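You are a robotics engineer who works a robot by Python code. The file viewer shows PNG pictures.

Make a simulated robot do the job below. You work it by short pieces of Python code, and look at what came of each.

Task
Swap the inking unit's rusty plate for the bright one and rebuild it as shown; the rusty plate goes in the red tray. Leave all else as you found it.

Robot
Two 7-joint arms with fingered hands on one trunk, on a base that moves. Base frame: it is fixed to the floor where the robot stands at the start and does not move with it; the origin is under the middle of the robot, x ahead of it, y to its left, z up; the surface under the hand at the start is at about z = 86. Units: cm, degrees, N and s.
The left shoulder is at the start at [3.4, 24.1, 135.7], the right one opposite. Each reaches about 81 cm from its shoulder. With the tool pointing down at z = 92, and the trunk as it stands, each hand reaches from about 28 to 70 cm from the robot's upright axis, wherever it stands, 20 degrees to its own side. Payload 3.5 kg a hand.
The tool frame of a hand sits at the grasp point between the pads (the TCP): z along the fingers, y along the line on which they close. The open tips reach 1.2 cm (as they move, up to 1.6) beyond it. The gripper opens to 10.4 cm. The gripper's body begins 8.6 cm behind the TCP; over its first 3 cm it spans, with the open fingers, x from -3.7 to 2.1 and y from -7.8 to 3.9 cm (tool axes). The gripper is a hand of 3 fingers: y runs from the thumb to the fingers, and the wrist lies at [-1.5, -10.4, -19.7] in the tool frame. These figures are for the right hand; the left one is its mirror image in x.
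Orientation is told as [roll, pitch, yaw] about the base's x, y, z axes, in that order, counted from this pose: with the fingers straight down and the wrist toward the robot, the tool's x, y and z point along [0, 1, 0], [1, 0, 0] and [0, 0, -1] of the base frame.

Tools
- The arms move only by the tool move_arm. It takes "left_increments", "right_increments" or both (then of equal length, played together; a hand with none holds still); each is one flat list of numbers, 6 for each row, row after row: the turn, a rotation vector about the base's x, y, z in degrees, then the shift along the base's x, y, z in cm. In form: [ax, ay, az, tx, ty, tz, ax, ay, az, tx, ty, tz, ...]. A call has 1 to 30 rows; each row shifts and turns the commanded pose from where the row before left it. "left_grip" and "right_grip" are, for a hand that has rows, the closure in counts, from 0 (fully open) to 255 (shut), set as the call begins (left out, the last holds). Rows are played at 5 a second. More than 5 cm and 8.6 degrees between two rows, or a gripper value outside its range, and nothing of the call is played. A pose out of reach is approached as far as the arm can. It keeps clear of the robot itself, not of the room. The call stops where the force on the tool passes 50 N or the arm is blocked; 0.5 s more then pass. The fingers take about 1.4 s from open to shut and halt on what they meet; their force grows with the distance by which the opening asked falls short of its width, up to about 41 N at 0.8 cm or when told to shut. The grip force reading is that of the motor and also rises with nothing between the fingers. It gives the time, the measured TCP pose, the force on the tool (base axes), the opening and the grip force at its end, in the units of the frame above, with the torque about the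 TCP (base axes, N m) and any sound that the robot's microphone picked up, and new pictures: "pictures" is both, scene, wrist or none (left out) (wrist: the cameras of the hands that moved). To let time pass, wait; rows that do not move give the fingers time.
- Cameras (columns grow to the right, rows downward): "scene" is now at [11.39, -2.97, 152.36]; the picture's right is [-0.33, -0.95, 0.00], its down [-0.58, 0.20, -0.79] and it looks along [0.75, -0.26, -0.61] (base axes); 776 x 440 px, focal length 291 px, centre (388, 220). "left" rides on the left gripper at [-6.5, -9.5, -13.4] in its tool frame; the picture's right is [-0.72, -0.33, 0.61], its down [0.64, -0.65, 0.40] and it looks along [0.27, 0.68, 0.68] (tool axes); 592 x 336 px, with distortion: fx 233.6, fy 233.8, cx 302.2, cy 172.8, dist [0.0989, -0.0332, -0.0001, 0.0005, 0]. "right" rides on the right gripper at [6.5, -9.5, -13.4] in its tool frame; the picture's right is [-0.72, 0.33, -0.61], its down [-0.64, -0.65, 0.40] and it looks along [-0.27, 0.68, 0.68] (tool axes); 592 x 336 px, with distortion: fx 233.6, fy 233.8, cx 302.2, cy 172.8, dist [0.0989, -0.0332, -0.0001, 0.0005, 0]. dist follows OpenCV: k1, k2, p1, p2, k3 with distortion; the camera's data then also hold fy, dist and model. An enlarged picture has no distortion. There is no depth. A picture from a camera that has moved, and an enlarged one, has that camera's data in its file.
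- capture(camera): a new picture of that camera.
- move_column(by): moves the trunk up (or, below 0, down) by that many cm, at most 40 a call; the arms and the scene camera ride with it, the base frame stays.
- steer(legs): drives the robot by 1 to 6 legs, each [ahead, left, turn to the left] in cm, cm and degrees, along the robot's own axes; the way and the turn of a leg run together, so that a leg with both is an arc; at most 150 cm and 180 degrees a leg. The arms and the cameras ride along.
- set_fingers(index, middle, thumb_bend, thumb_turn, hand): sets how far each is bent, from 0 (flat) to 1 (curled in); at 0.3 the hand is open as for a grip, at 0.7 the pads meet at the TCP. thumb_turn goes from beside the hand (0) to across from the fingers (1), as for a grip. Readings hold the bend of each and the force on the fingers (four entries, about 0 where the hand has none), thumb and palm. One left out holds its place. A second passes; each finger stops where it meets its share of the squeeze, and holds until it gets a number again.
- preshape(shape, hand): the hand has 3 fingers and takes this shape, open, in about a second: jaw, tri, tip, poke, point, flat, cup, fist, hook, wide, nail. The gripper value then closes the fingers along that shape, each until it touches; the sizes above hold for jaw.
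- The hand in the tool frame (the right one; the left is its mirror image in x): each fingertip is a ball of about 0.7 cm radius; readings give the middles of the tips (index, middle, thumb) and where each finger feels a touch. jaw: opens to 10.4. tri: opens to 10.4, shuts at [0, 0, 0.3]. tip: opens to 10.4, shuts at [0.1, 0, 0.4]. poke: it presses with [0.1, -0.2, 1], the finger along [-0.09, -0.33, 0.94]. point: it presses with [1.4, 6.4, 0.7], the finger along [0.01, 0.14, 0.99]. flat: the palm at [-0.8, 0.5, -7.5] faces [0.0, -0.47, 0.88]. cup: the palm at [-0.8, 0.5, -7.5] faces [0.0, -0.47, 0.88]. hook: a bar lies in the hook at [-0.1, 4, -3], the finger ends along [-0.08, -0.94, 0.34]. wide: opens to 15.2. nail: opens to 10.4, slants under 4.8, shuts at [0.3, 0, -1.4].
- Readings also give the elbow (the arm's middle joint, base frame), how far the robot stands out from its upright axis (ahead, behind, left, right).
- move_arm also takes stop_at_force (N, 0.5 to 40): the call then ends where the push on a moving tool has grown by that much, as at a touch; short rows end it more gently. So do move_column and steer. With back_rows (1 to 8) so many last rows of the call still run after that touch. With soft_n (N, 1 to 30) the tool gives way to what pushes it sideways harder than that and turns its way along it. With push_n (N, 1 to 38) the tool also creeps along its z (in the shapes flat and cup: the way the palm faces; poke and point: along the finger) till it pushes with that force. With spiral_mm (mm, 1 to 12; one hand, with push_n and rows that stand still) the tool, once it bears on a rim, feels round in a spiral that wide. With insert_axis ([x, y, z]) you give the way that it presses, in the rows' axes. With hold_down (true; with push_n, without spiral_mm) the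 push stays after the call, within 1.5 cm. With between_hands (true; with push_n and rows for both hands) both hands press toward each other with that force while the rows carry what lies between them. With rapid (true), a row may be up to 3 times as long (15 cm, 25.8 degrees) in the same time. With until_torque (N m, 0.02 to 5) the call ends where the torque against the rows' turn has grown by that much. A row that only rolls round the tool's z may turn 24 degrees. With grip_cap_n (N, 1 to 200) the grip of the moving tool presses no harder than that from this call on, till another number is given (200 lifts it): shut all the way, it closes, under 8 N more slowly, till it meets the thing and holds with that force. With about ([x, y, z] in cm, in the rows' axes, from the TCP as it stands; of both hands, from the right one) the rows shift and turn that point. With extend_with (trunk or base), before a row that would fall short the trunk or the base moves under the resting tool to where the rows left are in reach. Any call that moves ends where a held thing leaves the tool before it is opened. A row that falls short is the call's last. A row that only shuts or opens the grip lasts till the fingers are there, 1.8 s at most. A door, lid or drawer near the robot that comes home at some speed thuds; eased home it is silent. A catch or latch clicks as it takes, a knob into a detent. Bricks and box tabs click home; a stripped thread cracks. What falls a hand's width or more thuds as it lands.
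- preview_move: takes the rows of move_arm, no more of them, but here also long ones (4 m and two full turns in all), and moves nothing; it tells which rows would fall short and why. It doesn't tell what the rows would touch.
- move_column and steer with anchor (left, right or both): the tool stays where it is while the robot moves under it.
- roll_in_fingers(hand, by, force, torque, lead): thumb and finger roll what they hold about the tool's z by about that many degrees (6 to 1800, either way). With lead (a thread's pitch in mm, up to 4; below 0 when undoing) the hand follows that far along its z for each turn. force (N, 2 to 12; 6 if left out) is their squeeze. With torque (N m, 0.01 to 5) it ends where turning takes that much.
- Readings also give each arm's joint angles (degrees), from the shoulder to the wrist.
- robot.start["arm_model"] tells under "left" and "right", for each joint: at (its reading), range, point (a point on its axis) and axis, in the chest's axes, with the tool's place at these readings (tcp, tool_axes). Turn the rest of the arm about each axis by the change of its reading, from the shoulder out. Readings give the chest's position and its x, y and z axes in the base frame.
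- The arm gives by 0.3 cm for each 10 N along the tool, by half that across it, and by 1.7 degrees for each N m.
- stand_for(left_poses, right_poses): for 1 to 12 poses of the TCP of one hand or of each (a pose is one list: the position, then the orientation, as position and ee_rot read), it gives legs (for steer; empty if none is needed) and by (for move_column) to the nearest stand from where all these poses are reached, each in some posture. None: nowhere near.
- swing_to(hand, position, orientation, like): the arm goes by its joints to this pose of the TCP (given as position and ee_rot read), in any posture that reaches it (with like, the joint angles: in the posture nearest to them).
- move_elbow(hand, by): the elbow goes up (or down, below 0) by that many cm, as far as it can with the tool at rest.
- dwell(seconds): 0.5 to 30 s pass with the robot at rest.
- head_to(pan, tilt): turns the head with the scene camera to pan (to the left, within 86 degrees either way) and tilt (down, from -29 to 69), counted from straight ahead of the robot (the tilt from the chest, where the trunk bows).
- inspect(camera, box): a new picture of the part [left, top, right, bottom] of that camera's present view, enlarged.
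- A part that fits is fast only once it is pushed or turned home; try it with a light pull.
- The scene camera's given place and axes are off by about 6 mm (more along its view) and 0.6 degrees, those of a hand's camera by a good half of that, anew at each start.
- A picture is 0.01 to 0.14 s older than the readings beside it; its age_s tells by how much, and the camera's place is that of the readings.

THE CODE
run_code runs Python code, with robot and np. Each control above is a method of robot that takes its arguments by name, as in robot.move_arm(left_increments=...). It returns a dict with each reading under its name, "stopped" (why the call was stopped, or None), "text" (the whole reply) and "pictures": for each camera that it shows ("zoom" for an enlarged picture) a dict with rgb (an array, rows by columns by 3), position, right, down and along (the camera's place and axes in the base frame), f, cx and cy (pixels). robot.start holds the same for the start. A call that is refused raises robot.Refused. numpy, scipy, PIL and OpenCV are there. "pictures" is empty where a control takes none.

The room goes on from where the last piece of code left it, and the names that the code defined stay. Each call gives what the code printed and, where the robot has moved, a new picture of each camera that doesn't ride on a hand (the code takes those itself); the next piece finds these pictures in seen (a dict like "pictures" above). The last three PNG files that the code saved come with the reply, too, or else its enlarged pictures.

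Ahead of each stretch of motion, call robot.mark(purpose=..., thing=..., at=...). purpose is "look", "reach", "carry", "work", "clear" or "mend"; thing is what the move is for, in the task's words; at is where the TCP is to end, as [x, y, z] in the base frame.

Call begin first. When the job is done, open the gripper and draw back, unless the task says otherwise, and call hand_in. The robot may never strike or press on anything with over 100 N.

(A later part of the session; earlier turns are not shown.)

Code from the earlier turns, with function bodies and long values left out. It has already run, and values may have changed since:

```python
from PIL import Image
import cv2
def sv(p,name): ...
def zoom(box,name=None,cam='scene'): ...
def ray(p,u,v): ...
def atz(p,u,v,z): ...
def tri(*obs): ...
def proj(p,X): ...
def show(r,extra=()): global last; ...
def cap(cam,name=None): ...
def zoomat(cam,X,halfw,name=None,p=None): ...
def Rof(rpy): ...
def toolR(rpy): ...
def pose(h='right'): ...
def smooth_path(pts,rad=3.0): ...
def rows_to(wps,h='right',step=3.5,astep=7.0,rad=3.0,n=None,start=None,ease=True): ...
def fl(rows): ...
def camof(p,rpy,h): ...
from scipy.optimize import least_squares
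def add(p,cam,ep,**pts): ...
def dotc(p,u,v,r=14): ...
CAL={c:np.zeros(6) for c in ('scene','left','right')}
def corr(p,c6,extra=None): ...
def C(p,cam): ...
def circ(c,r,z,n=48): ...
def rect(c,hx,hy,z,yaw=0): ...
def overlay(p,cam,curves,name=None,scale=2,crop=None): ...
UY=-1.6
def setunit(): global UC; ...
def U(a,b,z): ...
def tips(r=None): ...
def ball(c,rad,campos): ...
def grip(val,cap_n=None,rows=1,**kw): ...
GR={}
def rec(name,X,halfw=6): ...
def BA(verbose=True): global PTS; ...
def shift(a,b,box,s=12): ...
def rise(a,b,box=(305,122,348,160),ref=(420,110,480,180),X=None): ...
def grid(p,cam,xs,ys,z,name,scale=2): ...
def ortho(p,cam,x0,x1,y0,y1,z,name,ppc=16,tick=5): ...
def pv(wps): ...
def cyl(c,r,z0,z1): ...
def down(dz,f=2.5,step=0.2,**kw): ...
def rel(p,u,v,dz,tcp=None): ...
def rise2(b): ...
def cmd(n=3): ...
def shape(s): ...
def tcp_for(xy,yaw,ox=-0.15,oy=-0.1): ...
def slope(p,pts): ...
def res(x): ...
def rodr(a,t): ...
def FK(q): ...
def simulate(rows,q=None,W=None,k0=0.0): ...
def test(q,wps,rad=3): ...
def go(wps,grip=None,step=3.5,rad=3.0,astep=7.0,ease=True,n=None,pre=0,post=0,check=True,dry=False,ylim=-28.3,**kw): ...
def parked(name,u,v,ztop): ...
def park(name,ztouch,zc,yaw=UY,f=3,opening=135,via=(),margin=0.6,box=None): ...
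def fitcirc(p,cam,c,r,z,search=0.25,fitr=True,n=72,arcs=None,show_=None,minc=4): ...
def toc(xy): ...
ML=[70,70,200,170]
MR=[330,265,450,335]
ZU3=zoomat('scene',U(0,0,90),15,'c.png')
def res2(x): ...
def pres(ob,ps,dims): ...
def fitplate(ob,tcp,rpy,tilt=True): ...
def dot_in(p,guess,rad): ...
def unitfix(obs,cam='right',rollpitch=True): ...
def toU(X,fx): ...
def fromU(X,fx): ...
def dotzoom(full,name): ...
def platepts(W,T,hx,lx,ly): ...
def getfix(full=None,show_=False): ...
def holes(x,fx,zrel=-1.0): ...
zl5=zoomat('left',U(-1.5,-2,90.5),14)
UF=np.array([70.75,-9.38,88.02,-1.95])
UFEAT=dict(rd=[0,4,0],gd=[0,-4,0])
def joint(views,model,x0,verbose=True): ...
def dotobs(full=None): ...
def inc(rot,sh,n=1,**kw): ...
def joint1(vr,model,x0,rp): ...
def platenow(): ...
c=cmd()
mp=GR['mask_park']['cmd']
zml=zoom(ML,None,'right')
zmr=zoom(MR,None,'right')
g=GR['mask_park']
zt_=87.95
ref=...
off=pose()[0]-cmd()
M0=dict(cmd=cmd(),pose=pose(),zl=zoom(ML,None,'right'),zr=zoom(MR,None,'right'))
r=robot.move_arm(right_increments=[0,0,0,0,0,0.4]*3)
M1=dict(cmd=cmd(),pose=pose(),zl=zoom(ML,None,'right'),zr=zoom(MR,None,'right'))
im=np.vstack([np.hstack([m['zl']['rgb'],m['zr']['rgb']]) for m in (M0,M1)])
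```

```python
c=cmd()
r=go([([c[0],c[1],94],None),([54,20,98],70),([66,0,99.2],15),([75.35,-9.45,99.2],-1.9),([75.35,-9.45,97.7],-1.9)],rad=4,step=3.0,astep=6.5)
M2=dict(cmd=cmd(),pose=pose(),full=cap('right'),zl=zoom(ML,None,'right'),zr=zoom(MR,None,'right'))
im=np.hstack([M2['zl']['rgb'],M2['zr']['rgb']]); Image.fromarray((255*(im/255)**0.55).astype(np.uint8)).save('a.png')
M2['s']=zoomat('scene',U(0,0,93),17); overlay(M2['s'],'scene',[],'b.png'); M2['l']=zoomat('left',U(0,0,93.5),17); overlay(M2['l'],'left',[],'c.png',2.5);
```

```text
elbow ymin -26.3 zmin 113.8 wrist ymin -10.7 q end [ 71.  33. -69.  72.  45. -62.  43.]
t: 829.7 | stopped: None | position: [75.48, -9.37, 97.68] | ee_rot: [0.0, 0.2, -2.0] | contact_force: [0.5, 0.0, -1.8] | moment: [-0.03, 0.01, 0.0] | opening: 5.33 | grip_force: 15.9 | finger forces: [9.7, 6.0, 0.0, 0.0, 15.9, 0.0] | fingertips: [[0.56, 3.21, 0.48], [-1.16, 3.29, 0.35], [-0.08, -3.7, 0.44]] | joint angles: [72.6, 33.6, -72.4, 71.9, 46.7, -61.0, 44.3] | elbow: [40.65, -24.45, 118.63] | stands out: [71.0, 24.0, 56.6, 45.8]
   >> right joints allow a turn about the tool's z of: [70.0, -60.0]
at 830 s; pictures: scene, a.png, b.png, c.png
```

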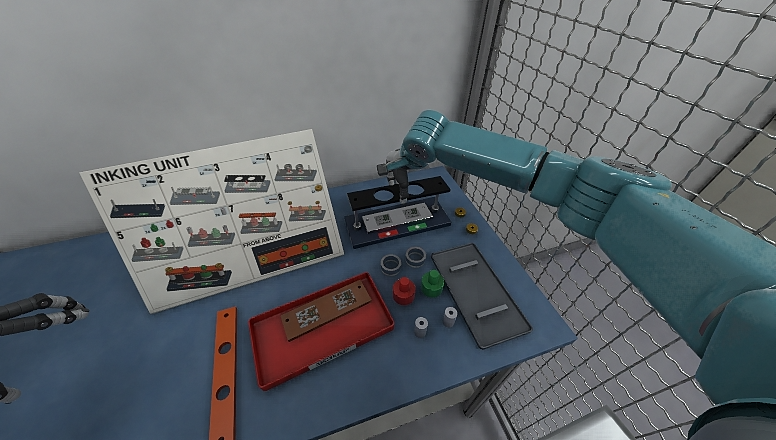

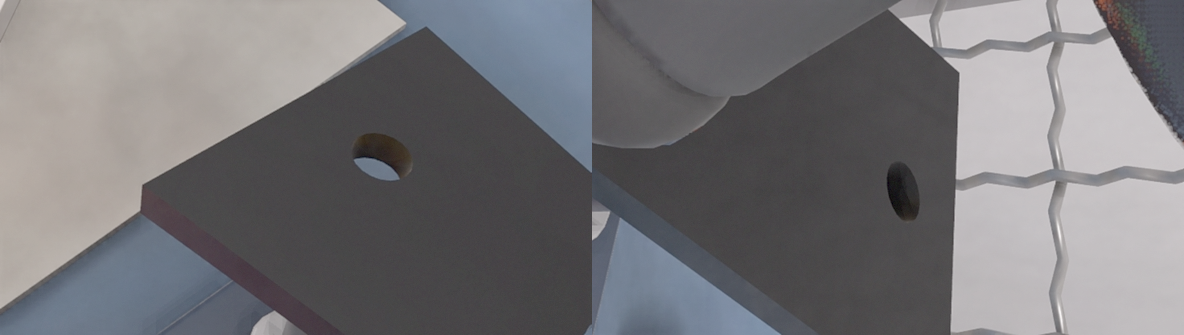

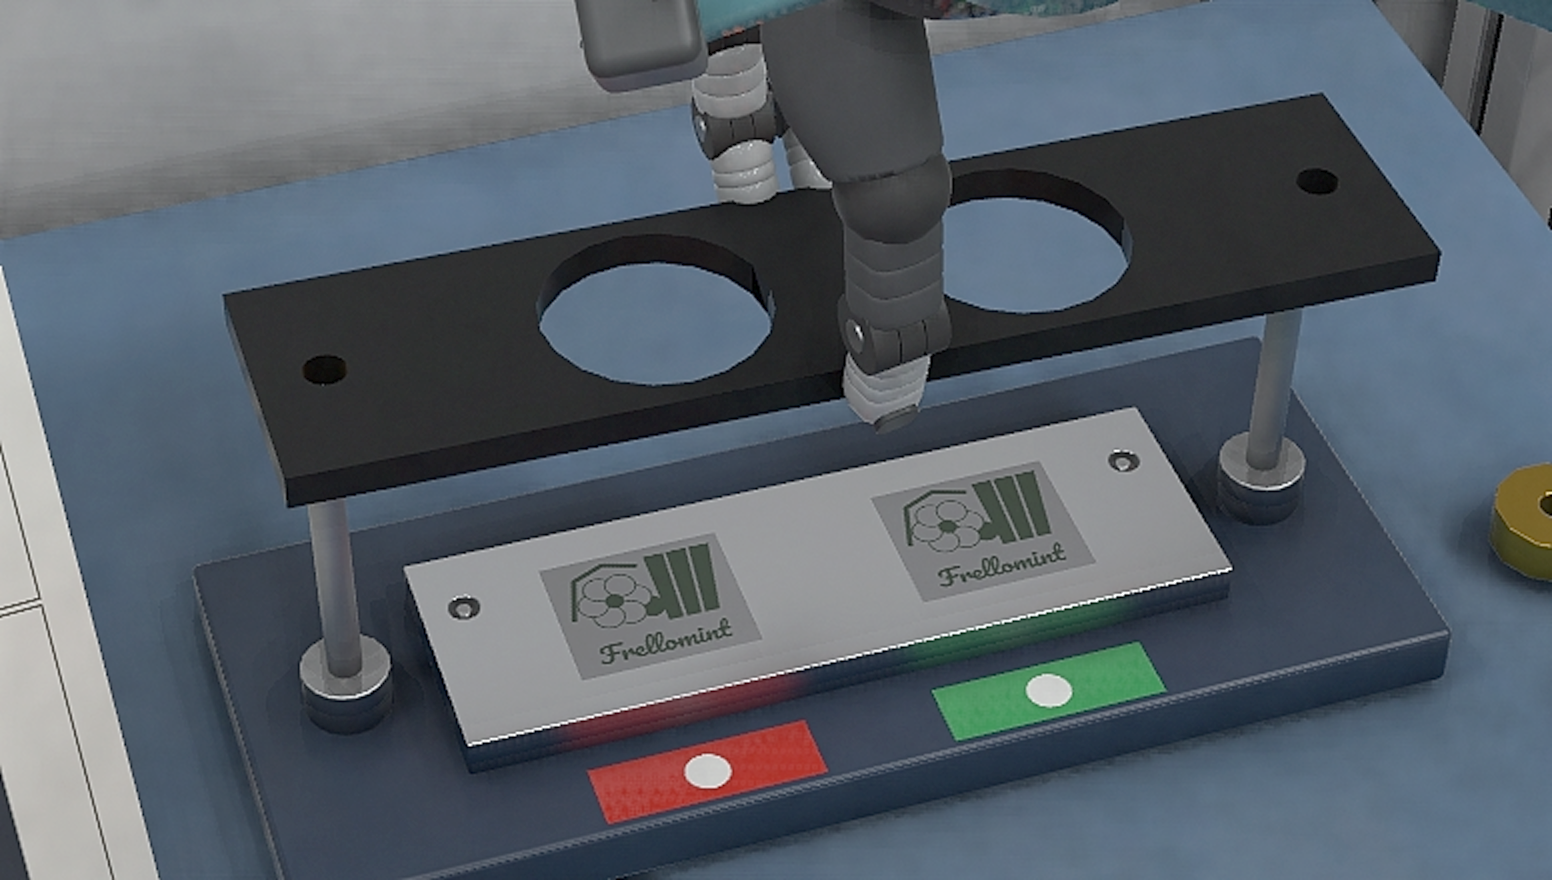

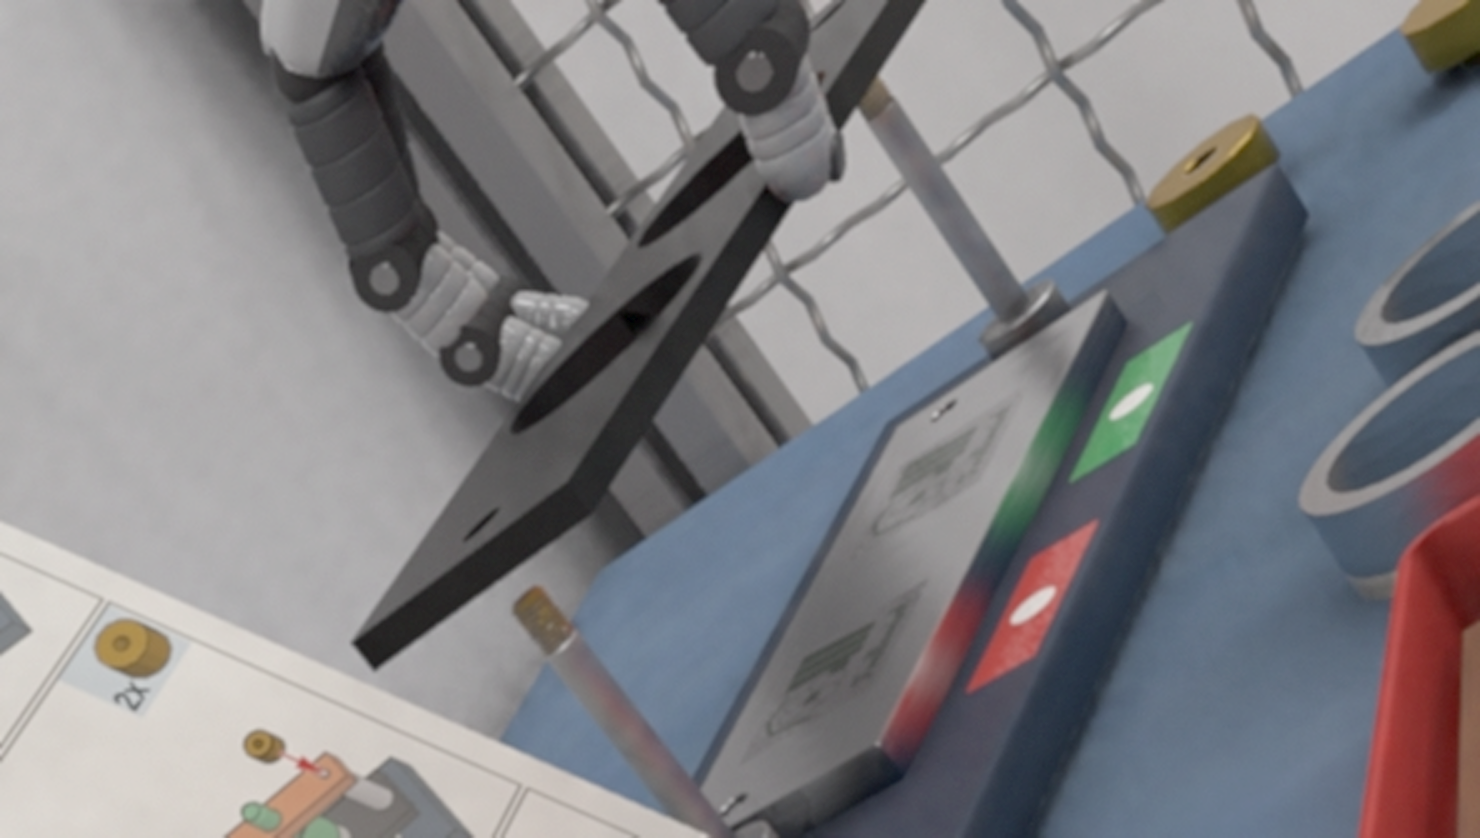

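```python
gb=GR['bar']
views=[('scene',[(ZU3,'sL',124,155,0.7),(ZU3,'sR',690,37,0.7),(ZU3,'rd',*dotc(ZU3,350,352,20),0.4),(ZU3,'gd',*dotc(ZU3,547,306,20),0.4),(ZU3,'hL',208,257,.7),(ZU3,'hR',590,173,.7)]),
 ('right',[(gb['zl'],'sL',288,149,1.5),(gb['zr'],'sR',327,169,1.5),(gb['full'],'rd',*dotc(gb['full'],179,264,12),0.3),(gb['full'],'gd',*dotc(gb['full'],263,316,12),0.3)]),
 ('left',[(zl5,'sL',300/2.5,615/2.5,0.8),(zl5,'rd',910/2.5,627/2.5,.6),(zl5,'gd',1029/2.5,380/2.5,.6)]),
 ('left',[(M2['l'],'sL',528/2.5,596/2.5,0.8),(M2['l'],'rd',1033/2.5,607/2.5,.6),(M2['l'],'gd',1131/2.5,402/2.5,.6),(M2['l'],'hL',733/2.5,806/2.5,.8),(M2['l'],'hR',943/2.5,410/2.5,.8)])]
UFEAT.update(hL=[5.59,8,0.97],hR=[5.59,-8,0.97])
def f(x):
    r=[]
    for i,(cam,obs) in enumerate(views):
        e=x[6+6*i:12+6*i]
        for p,n,u,v,s in obs:
            X=x[:3] if n=='sL' else x[3:6] if n=='sR' else np.array(UFEAT[n],float)
            r+=list((proj(corr(p,CAL[cam],e),fromU(X,UF))-[u,v])/s)
        r+=list(e/[.3,.3,.3,.2,.2,.25])
    return np.r_[r,(x[2]-x[5])/0.01]
s=least_squares(f,np.r_[4.4,11,8.2,4.4,-11,8.2,np.zeros(24)]); print(s.x[:6],np.sqrt(np.diag(np.linalg.inv(s.jac.T@s.jac)))[:6],s.cost)
M2['l2']=zoomat('left',U(-1,-9,96),6); overlay(M2['l2'],'left',[],'a.png',2)
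Image.fromarray((255*(M2['full']['rgb']/255)**0.6).astype(np.uint8)).resize((1184,672)).save('b.png')
```

```text
[  4.35  11.     8.17   4.36 -10.94   8.17] [0.03 0.03 0.03 0.04 0.04 0.03] 2.7017790498451255
at 830 s; pictures: a.png, b.png
```

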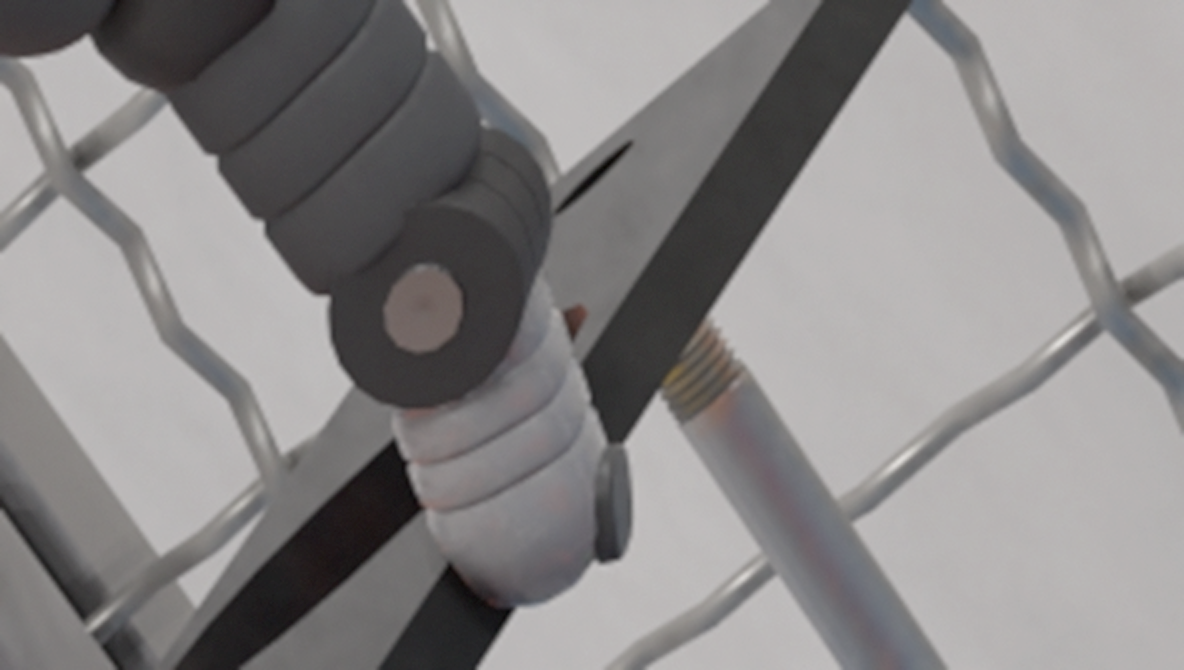

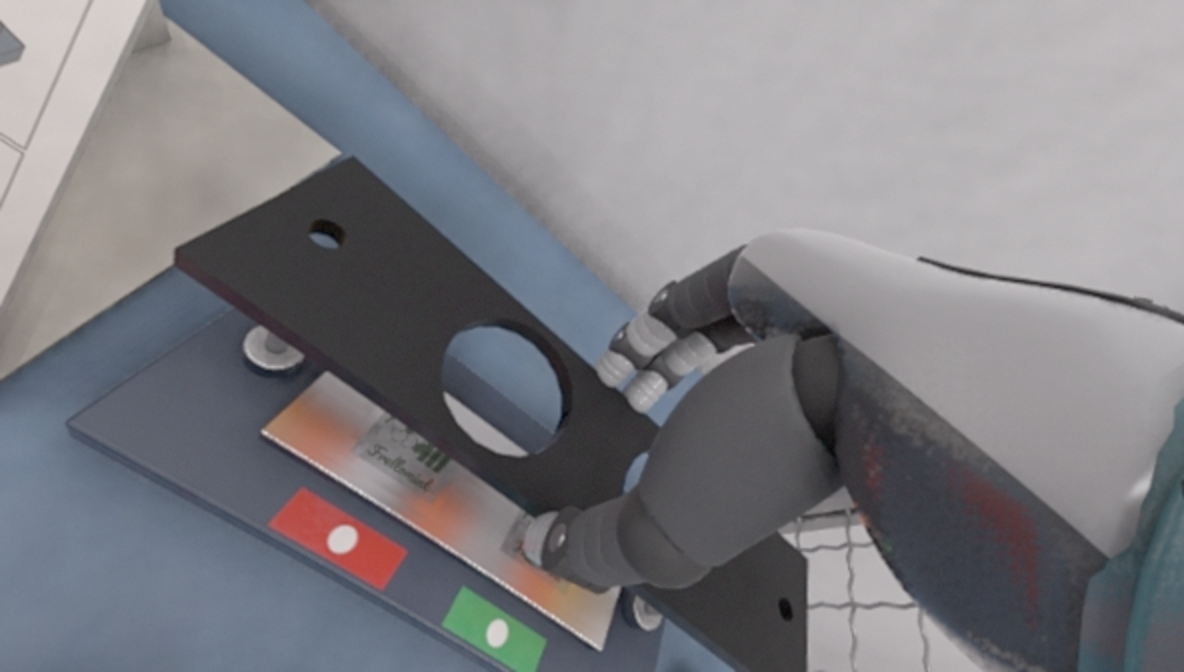

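```python
UFEAT.update(sL=[4.37,11.0,8.17],sR=[4.37,-10.98,8.17])
MM=dict(BL=[2.93,12.5,0],FL=[-2.93,12.5,0],FLb=[-2.93,12.5,-0.6],BLb=[2.93,12.5,-0.6],BR=[2.93,-12.5,0],FR=[-2.93,-12.5,0],FRb=[-2.93,-12.5,-0.6],L=[0,11,0],R=[0,-11,0])
vr=[(M2['zl'],'L',382.5,156.5,1),(M2['zl'],'BL',426,27,1.5),(M2['zl'],'FL',142,185,1.5),(M2['zl'],'FLb',141,212,2),(M2['zr'],'R',311,191,1),(M2['zr'],'BR',367,73,2)]+dotobs(M2['full'])
S_=M2['s']; vs=[(S_,n,u/2,v/2,0.6) for n,(u,v) in dict(BL=(223,295),FL=(286,479),FLb=(288,507),BR=(1323,93),FR=(1440,252),L=(325,370),R=(1317,181),hL=(464,608),hR=(1123,461)).items()]+[(S_,'rd',*dotc(S_,354,385,20),0.4),(S_,'gd',*dotc(S_,525,345,20),0.4)]
L_=M2['l']; vl=[(L_,n,u/2.5,v/2.5,0.7) for n,(u,v) in dict(BL=(354,642),BLb=(374,669),FL=(569,483),FLb=(588,512),L=(482,524),sL=(528,596),rd=(1033,607),gd=(1131,402),hL=(733,806),hR=(943,410)).items()]+[(M2['l2'],'R',592/2,179/2,2)]
xm=joint([('right',vr),('scene',vs),('left',vl)],MM,[4.4,0,9.6,0,0,0])
def mh(x,model=MM,dz=-0.6):
    Rm=Rof([x[4],x[5],x[3]]); return np.array([Rm.apply(np.array(model[k])+[0,0,dz])+x[:3] for k in ('L','R')])
print(mh(xm))
```

```text
pose [ 4.31 -0.25  9.58  0.08  1.06  0.08] sd [0.02 0.02 0.03 0.09 0.1  0.27] 
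 res [-0.6  1.  -1.9 -0.9  1.3  0.4  0.8 -2.7  0.  -0.3  0.6  1.  -0.3  0.1  0.2 -0.1  0.1  1.  -0.8  0.2 -0.6 -4.4 -0.1  0.2 -0.  -0.9  0.8  1.   0.1
  0.8 -0.2 -1.   0.1 -0.2  0.2  0.   0.3  0.3 -0.3 -0.7 -1.4 -3.1  0.1  1.4  0.  -0.7  1.5  0.7 -0.7  0.9  0.5 -0.6  0.3 -0.3  0.2  0.  -0.4  0.7
 -0.   0.3]
[[  4.3   10.75   9.19]
 [  4.33 -11.24   8.78]]
at 830 s; pictures: 1197_zoom.png, 1198_zoom.png
```

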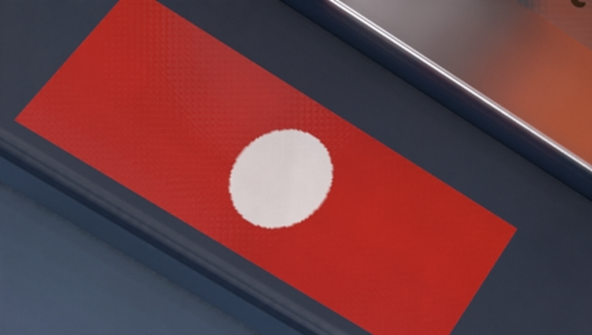

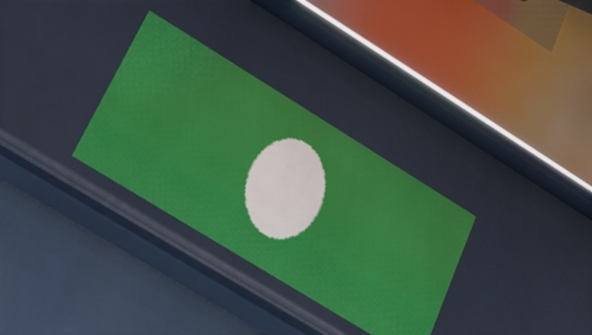

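```python
for k in ('FLb','BLb','FRb'): MM[k][2]=-0.7
r=inc([-1.0,0,-0.05],[0.065,0.25,-0.4],3,about=[-0.3,-0.25,0])
def masknow(rp=(0,0)):
    full=cap('right'); zl_=zoom(ML,None,'right'); zr_=zoom(MR,None,'right'); vr=[]
    for p0,p1,n,(u,v),h,s in [(M2['zl'],zl_,'L',(382.5,156.5),36,1),(M2['zl'],zl_,'FL',(142,185),0,1.5),(M2['zr'],zr_,'R',(311,191),36,1)]:
        if h:
            d,sc=shift(p0,p1,(int(u)-h,int(v)-h,int(u)+h,int(v)+h),24); vr.append((p1,n,u+d[0],v+d[1],s)); print(n,d,sc)
    Image.fromarray((255*(np.hstack([zl_['rgb'],zr_['rgb']])/255)**0.55).astype(np.uint8)).save('a.png')
    vr+=dotobs(full); x=joint1(vr,MM,[4.4,0,9,0,0,0],np.array(rp)); print(mh(x,dz=-0.7)); return x
xm2=masknow(); zoomat('left',U(0,0,94.5),17,'c.png');
```

```text
t: 830.7 | stopped: None | position: [75.4, -9.15, 97.14] | ee_rot: [-0.9, 0.0, -2.5] | contact_force: [0.1, -0.6, -0.9] | moment: [0.03, -0.01, 0.0] | opening: 5.33 | grip_force: 15.8 | finger forces: [9.8, 6.1, 0.0, 0.0, 15.8, 0.1] | fingertips: [[0.56, 3.21, 0.48], [-1.16, 3.29, 0.35], [-0.08, -3.7, 0.44]] | joint angles: [72.5, 32.7, -72.9, 71.4, 45.1, -61.3, 45.4] | elbow: [41.29, -24.04, 118.65] | stands out: [71.1, 24.0, 56.6, 45.4]
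   >> right joints allow a turn about the tool's z of: [70.0, -60.0]
L [ 0.21 -0.19] 0.9923641
R [-0.35  0.31] 0.98564005
pose [ 4.43  0.02  9.18 -0.74 -0.   -0.  ]
[[  4.57  11.02   8.48]
 [  4.29 -10.98   8.48]]
at 831 s; pictures: scene, a.png, c.png
```

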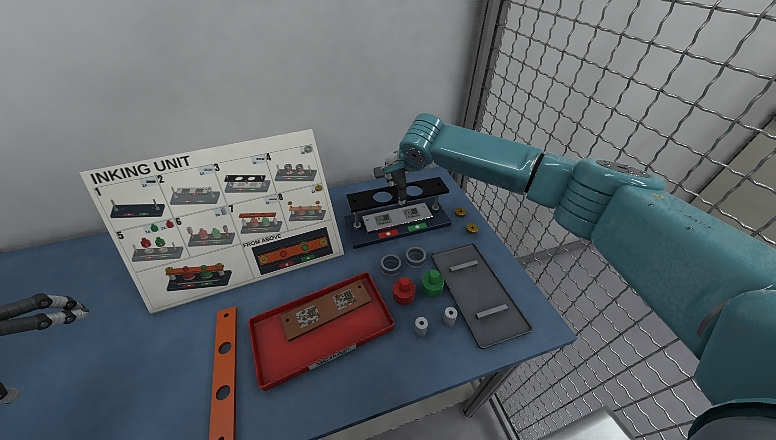

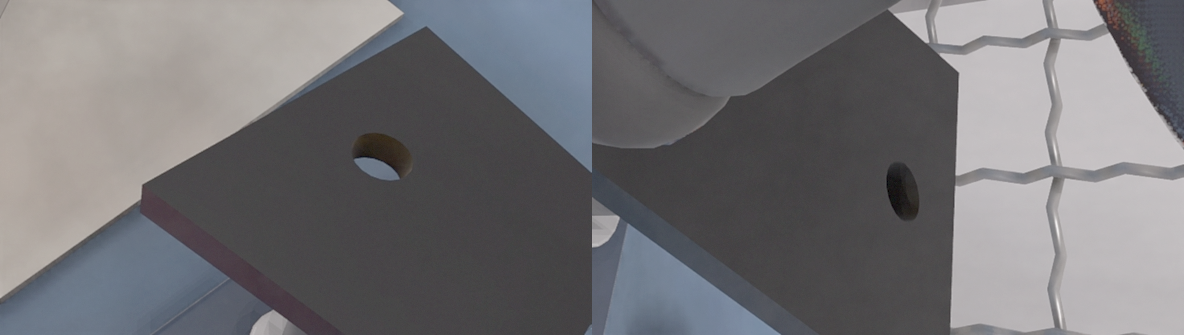

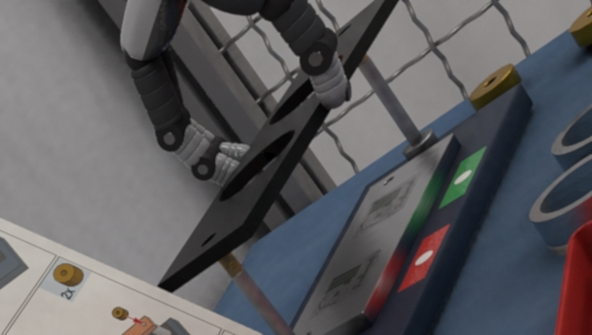

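```python
def track(obs,new,h=14,s=30,minsc=0.8):
    """follow hand-picked points from their picture into a new one"""
    out=[]
    for p,n,u,v,sg in obs:
        k=new['f']/p['f']; ref=p['rgb']
        A=cv2.getRectSubPix(ref.astype(np.float32),(int(2*h/k)+1,)*2,(u-0.5,v-0.5)); A=cv2.resize(A,(2*h+1,)*2) if A.shape[0]!=2*h+1 else A
        u2=(u-p['cx'])*k+new['cx']; v2=(v-p['cy'])*k+new['cy']
        B=cv2.getRectSubPix(new['rgb'].astype(np.float32),(2*(h+s)+1,)*2,(u2-0.5,v2-0.5))
        m=cv2.matchTemplate(B,A,cv2.TM_CCOEFF_NORMED); j,i=np.unravel_index(m.argmax(),m.shape)
        if m.max()<minsc or min(i,j)==0 or max(i,j)==2*s: continue
        g=lambda l,c,r:0.5*(l-r)/(l-2*c+r)
        out.append((new,n,u2+i-s+g(m[j,i-1],m[j,i],m[j,i+1]),v2+j-s+g(m[j-1,i],m[j,i],m[j+1,i]),sg))
    return out
def maskfit():
    full=cap('right'); zl_=zoom(ML,None,'right'); zr_=zoom(MR,None,'right'); s_=zoomat('scene',U(0,0,93),17); l_=zoomat('left',U(0,0,93.5),17)
    a=track([o for o in vr0m if o[0] is M2['zl']],zl_,30)+track([o for o in vr0m if o[0] is M2['zr']],zr_,30)+dotobs(full)
    b=track(vs0m,s_,12); c=track(vl0m,l_,9,20); print([o[1] for o in a],[o[1] for o in b],[o[1] for o in c])
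    x=joint([('right',a),('scene',b),('left',c)],MM,[4.4,0,9,0,0,0]); print(mh(x,dz=-0.7)); sv(l_,'c.png'); sv(s_,'b.png'); return x
vr0m=[(M2['zl'],'L',382.5,156.5,1),(M2['zl'],'BL',426,27,1.5),(M2['zl'],'FL',142,185,1.5),(M2['zr'],'R',311,191,1),(M2['zr'],'BR',367,73,2)]
vs0m=[o for o in vs]; vl0m=[o for o in vl if o[0] is L_]
xm3=maskfit()
```

```text
['L', 'BL', 'FL', 'R', 'BR', 'rd', 'gd'] ['BL', 'FL', 'FLb', 'BR', 'FR', 'L', 'R', 'hL', 'hR', 'rd', 'gd'] ['BL', 'BLb', 'FL', 'L', 'rd', 'gd', 'hL', 'hR']
pose [ 4.39 -0.02  9.19 -0.45  0.32 -0.3 ] sd [0.03 0.02 0.03 0.11 0.12 0.29] 
 res [-0.1  0.6 -5.6 -4.4  1.9  0.5 -0.4 -0.4  1.2  2.8 -0.2 -0.3  0.2  0.2  0.   0.4 -0.8 -0.  -0.4 -1.5  0.3  0.1 -0.1 -1.1  1.   0.9 -0.1  0.9 -0.2
 -0.5 -0.1 -0.2  0.2  0.2  0.   0.2 -1.2  1.3 -4.   0.4  0.6 -0.2  2.7 -1.9  0.  -0.4  0.1  0.1  0.4 -0.3 -0.1  0.8]
[[  4.48  10.98   8.55]
 [  4.31 -11.02   8.43]]
at 831 s; pictures: c.png, b.png
```

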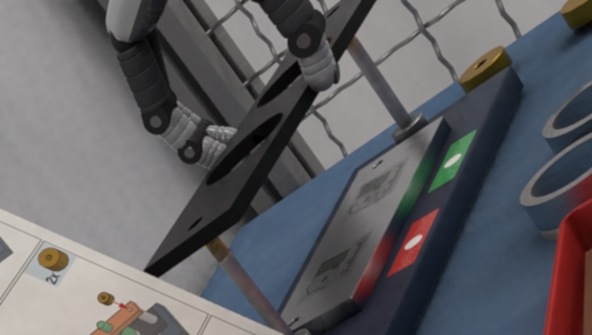

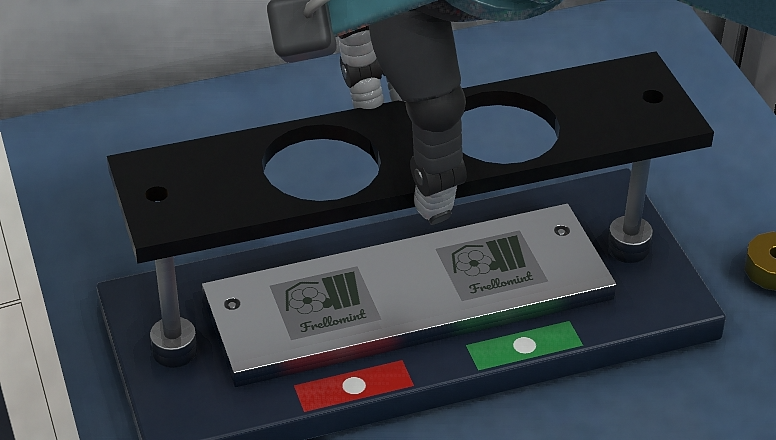

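```python
robot.mark(purpose='work',thing='black mask',at=[75.4,-9.2,89.9])
rows=[-0.1,0,0.22,-0.01,0.005,-0.06]*2+[0,0,0,0,0,-0.15]*7
r=robot.move_arm(right_increments=rows,stop_at_force=2.5); show(r)
zl_=zoom(ML,None,'right'); zr_=zoom(MR,None,'right'); Image.fromarray((255*(np.hstack([zl_['rgb'],zr_['rgb']])/255)**0.55).astype(np.uint8)).save('a.png')
zoomat('left',U(0,0,94.5),17,'c.png');
```

```text
t: 833.0 | stopped: None | position: [75.36, -9.12, 96.2] | ee_rot: [-0.8, 0.1, -2.0] | contact_force: [0.4, 0.1, -1.1] | moment: [-0.01, -0.01, -0.02] | opening: 5.38 | grip_force: 15.7 | finger forces: [9.5, 6.6, 0.0, 0.0, 16.1, 0.0] | fingertips: [[0.56, 3.21, 0.48], [-1.05, 3.21, 0.25], [-0.08, -3.7, 0.44]] | joint angles: [71.4, 32.5, -73.1, 70.7, 44.6, -59.8, 45.1] | elbow: [40.82, -24.14, 118.1] | stands out: [71.1, 24.0, 56.6, 45.2]
   >> right joints allow a turn about the tool's z of: [70.0, -60.0]
at 833 s; pictures: scene, a.png, c.png
```

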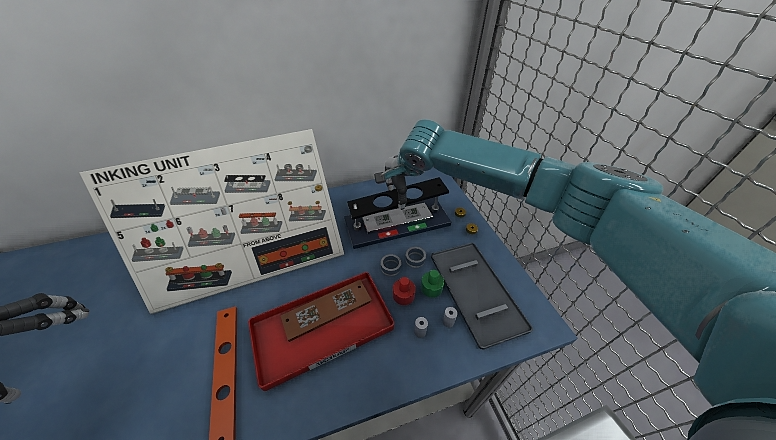

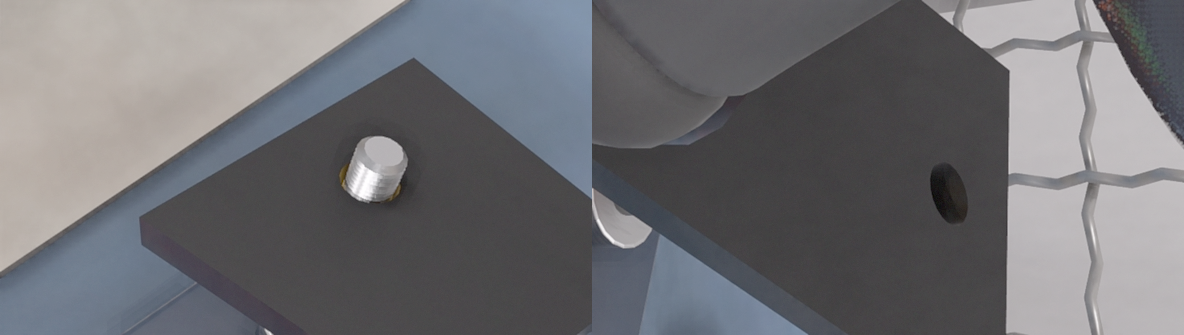

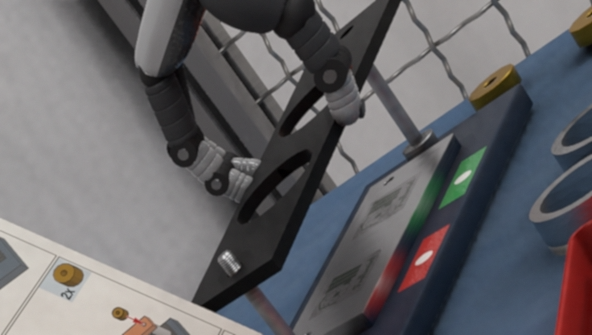

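```python
full=cap('right'); s_=zoomat('scene',U(0,0,93),17); l_=zoomat('left',U(0,0,94.5),18)
s2_=zoomat('scene',U(0,-11,96),5); overlay(s2_,'scene',[],'a.png',1.5); overlay(s_,'scene',[],'b.png'); overlay(l_,'left',[],'c.png',2.5);
```

```text
at 833 s; pictures: a.png, b.png, c.png
```

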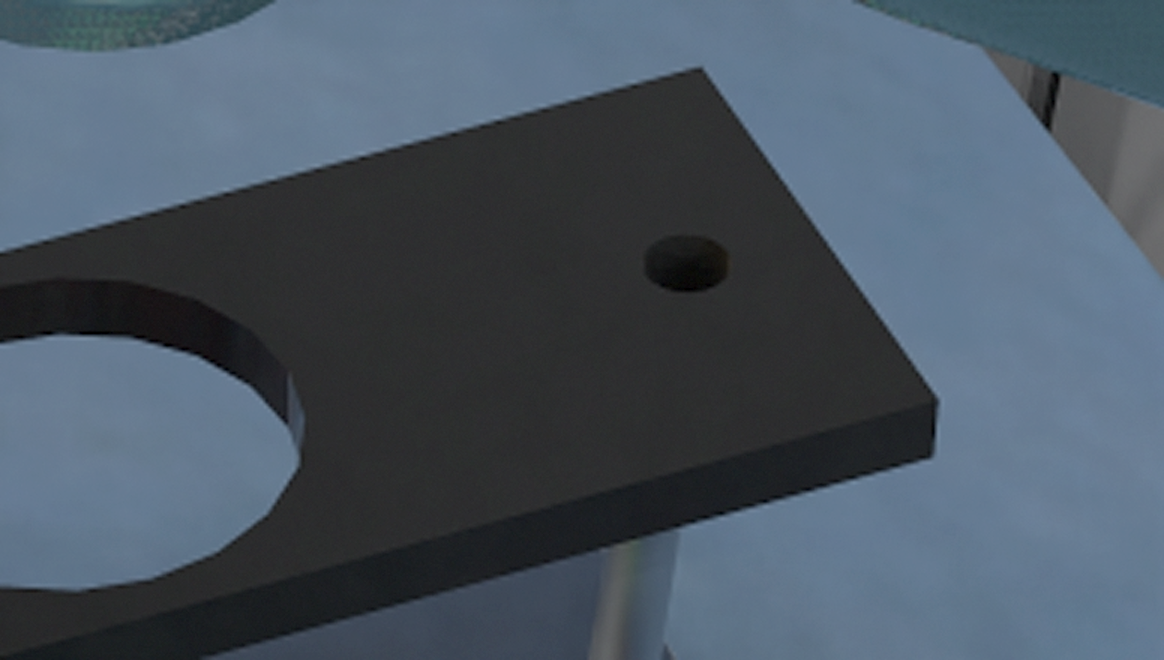

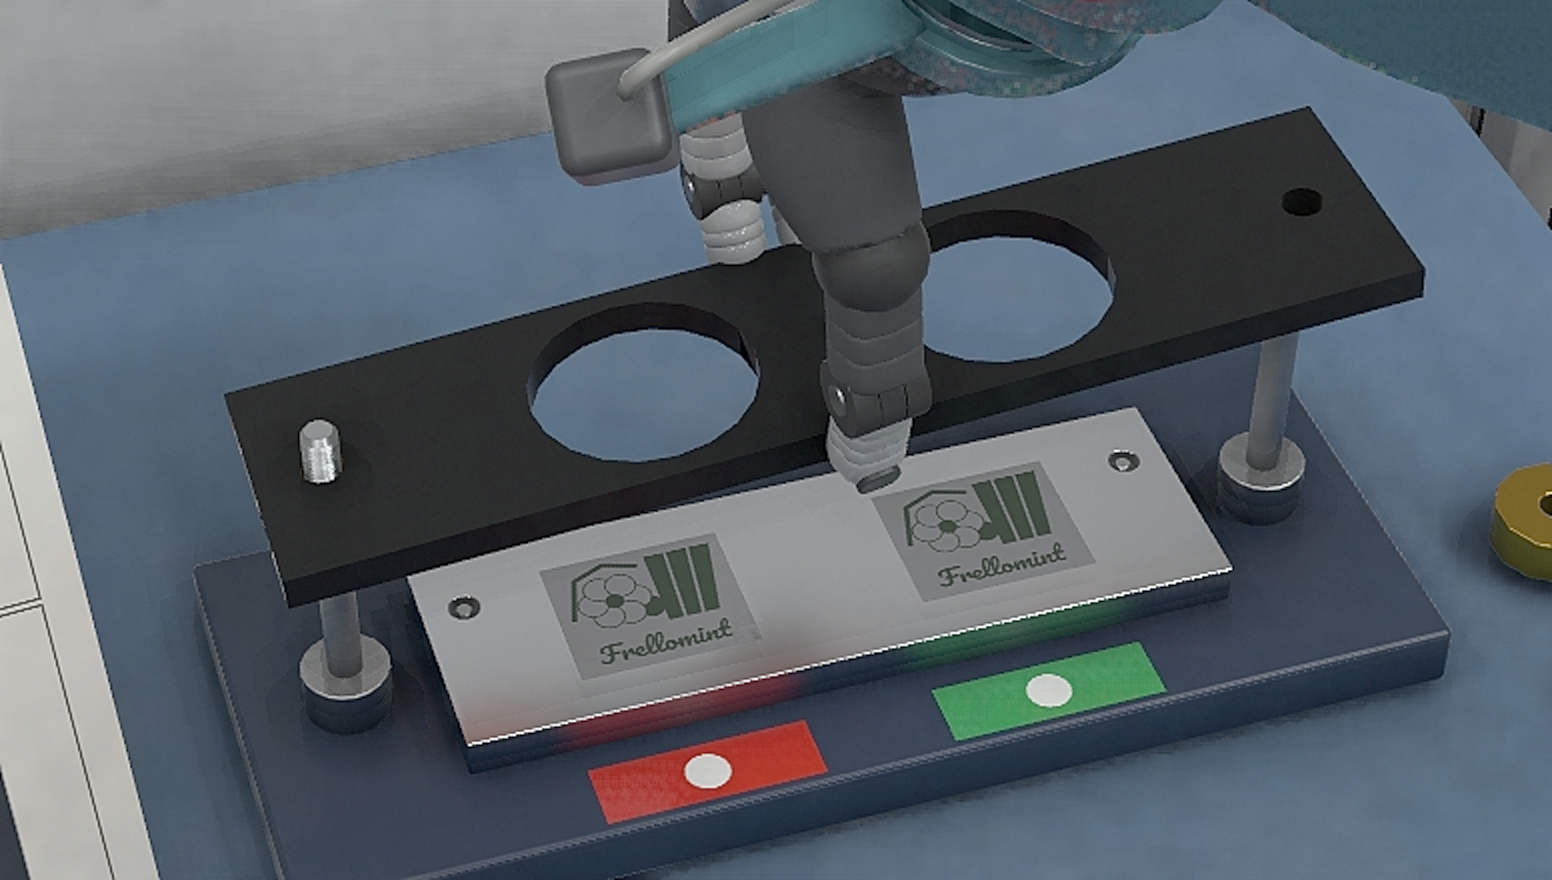

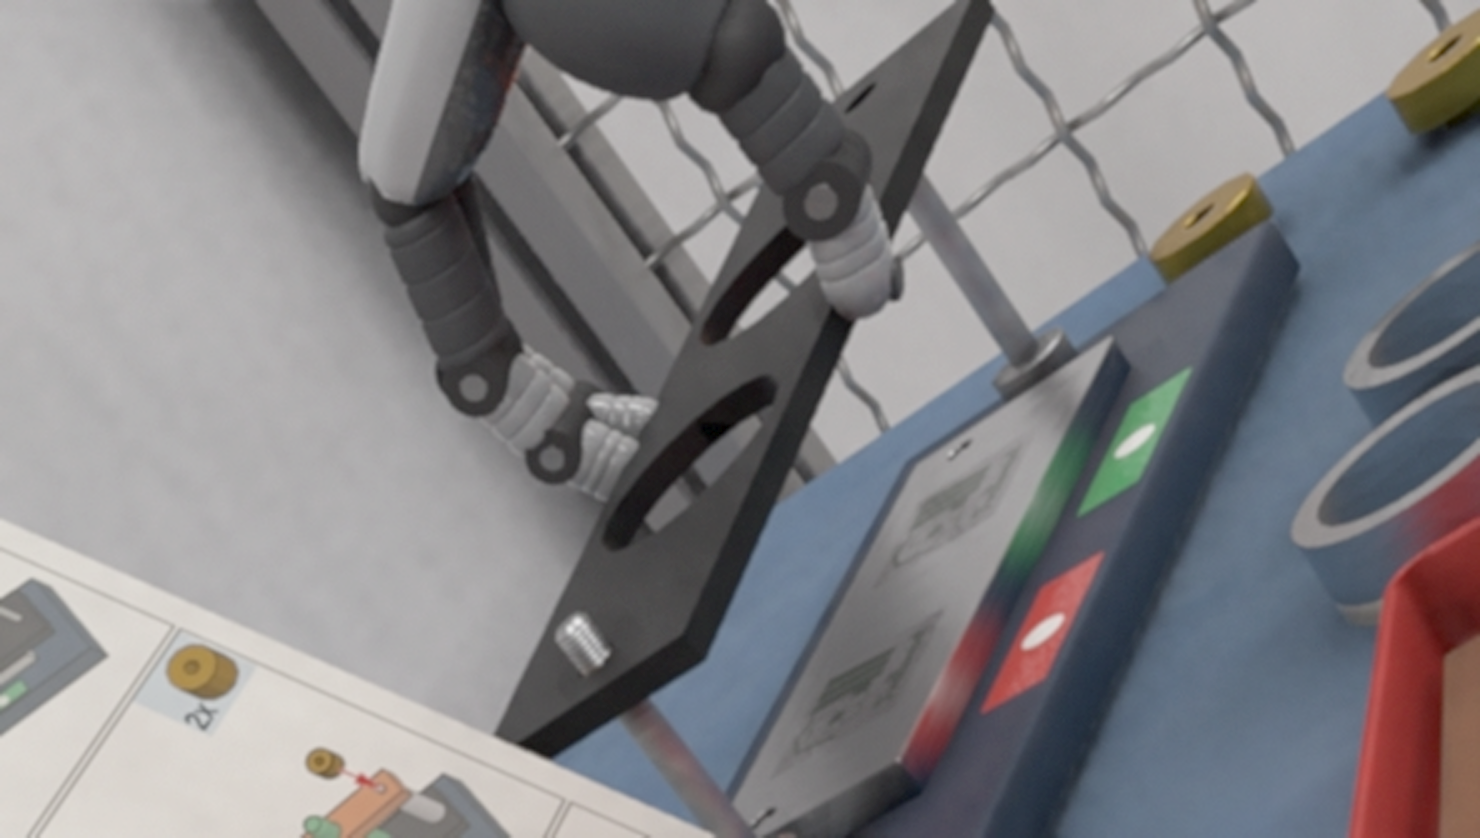

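```python
vr=[(zl_,'BL',414,58,1.5),(zl_,'FL',139,217,1.5),(zl_,'FLb',141,244,2),(zl_,'L',371,183,2),(zl_,'sL',383,152,1.5),(zr_,'R',357.5,193,1),(zr_,'BR',417,71,2)]+dotobs(full)
vs=[(s_,n,u/2,v/2,0.6) for n,(u,v) in dict(BL=(225,394),FL=(286,580),FLb=(289,608),BR=(1310,106),FR=(1424,268),FRb=(1422,296),R=(1302,201),hL=(464,608),hR=(1123,461),sL=(319,430)).items()]+[(s_,'rd',*dotc(s_,354,385,20),0.4),(s_,'gd',*dotc(s_,525,345,20),0.4)]+[(s2_,'R',686/1.5,263/1.5,1),(s2_,'BR',702/1.5,67/1.5,1.5),(s2_,'FR',938/1.5,400/1.5,1.5)]
vl=[(l_,n,u/2.5,v/2.5,0.7) for n,(u,v) in dict(BL=(496,734),FL=(686,631),FLb=(705,659),R=(860,97),sL=(569,624),rd=(1043,631),gd=(1135,441),hL=(763,817),hR=(959,448),FRb=(995,13)).items()]
xm4=joint([('right',vr),('scene',vs),('left',vl)],MM,[4.4,0,8,0,-4,0]); print(mh(xm4,dz=-0.7),mh(xm4,dz=0))
```

```text
pose [ 4.26  0.03  8.11 -0.08 -4.48 -1.16] sd [0.02 0.02 0.02 0.09 0.1  0.27] 
 res [-2.5 -1.5  0.7  1.8  0.9 -0.3 -0.8 -0.2  0.7  0.  -0.6 -0.2  1.3  0.7 -0.5 -0.3  0.4  0.2 -0.2 -0.  -1.1  1.4  1.1 -2.4 -0.  -0.   0.5  0.4 -0.
 -2.5  0.3  1.1 -0.1 -0.6 -0.1 -0.1  0.   0.9 -0.2 -0.1 -0.1  0.1  0.3  0.4  0.1 -0.1 -0.6 -0.4 -9.8 14.7 -0.   0.   0.6 -1.7  0.8  0.8  1.  -0.8
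  0.   0.1 -0.2 -0.2 -0.   0.  -0.2  0.7 -0.4 -1.1]
[[  4.31  10.94   6.55]
 [  4.24 -11.     8.27]] [[  4.3   10.99   7.25]
 [  4.23 -10.94   8.96]]
at 833 s; pictures: 1230_zoom.png, 1231_zoom.png
```

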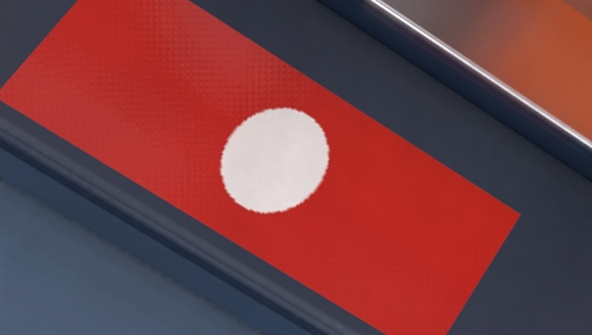

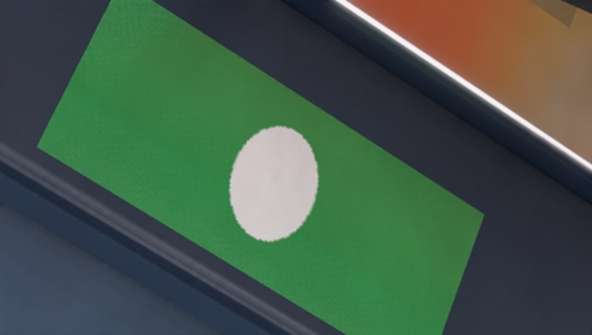

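```python
robot.mark(purpose='mend',thing='black mask',at=[75.5,-9.15,96.0])
rows=[0,0,0.1,0.055,-0.005,0]*2+[0.4,0,0,0,0,-0.077]*3
r=robot.move_arm(right_increments=rows,stop_at_force=3); show(r)
zl2_=zoom(ML,None,'right'); zr2_=zoom(MR,None,'right'); Image.fromarray((255*(np.hstack([zl2_['rgb'],zr2_['rgb']])/255)**0.55).astype(np.uint8)).save('a.png')
s3_=zoomat('scene',U(0,0,93),17); l3_=zoomat('left',U(0,0,94.5),18,'c.png'); s4_=zoomat('scene',U(0,-11,96),5,'b.png')
a=track([o for o in vr if o[0] is zl_ and o[1] in('FL','sL')],zl2_,24)+track([o for o in vr if o[0] is zr_],zr2_,30,40)+dotobs()
b=track([o for o in vs if o[0] is s_],s3_,12)+track([o for o in vs if o[0] is s2_],s4_,30,40); c=track([o for o in vl if o[1]!='BL'],l3_,9,20)
xm5=joint([('right',a),('scene',b),('left',c)],MM,xm4); print(mh(xm5,dz=-0.7))
```

```text
t: 834.3 | stopped: None | position: [75.54, -9.2, 95.93] | ee_rot: [0.0, 0.1, -1.4] | contact_force: [-0.4, 0.8, -0.9] | moment: [-0.03, 0.0, -0.01] | opening: 5.38 | grip_force: 15.6 | finger forces: [9.6, 6.7, 0.0, 0.0, 16.1, 0.0] | fingertips: [[0.56, 3.21, 0.48], [-1.05, 3.21, 0.25], [-0.08, -3.7, 0.44]] | joint angles: [71.1, 32.4, -72.7, 69.8, 45.6, -58.6, 43.8] | elbow: [40.4, -24.01, 117.93] | stands out: [71.2, 24.0, 56.6, 45.2]
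   >> right joints allow a turn about the tool's z of: [70.0, -60.0]
pose [ 4.33  0.1   7.92  0.27 -1.83 -1.13] sd [0.03 0.02 0.03 0.12 0.11 0.33] 
 res [ 0.8  0.6  2.7 -5.4 -0.1  0.1 -0.6  0.1 -0.4  0.8 -0.8  2.2  0.1 -1.   0.7  0.6  1.4  1.5 -0.4 -2.  -0.1 -0.4 -0.8 -0.4 -0.   0.7  0.1 -0.8 -0.3
 -1.2  0.6  0.4  0.2  0.5 -1.3  0.4 -0.1 -1.   0.8 -0.6  0.7  0.3  0.8 -0.5 -0.1  0.5  0.3  0.1 -1.4  0.7]
[[  4.3   11.07   6.87]
 [  4.39 -10.92   7.57]]
at 834 s; pictures: scene, a.png, c.png, b.png
```

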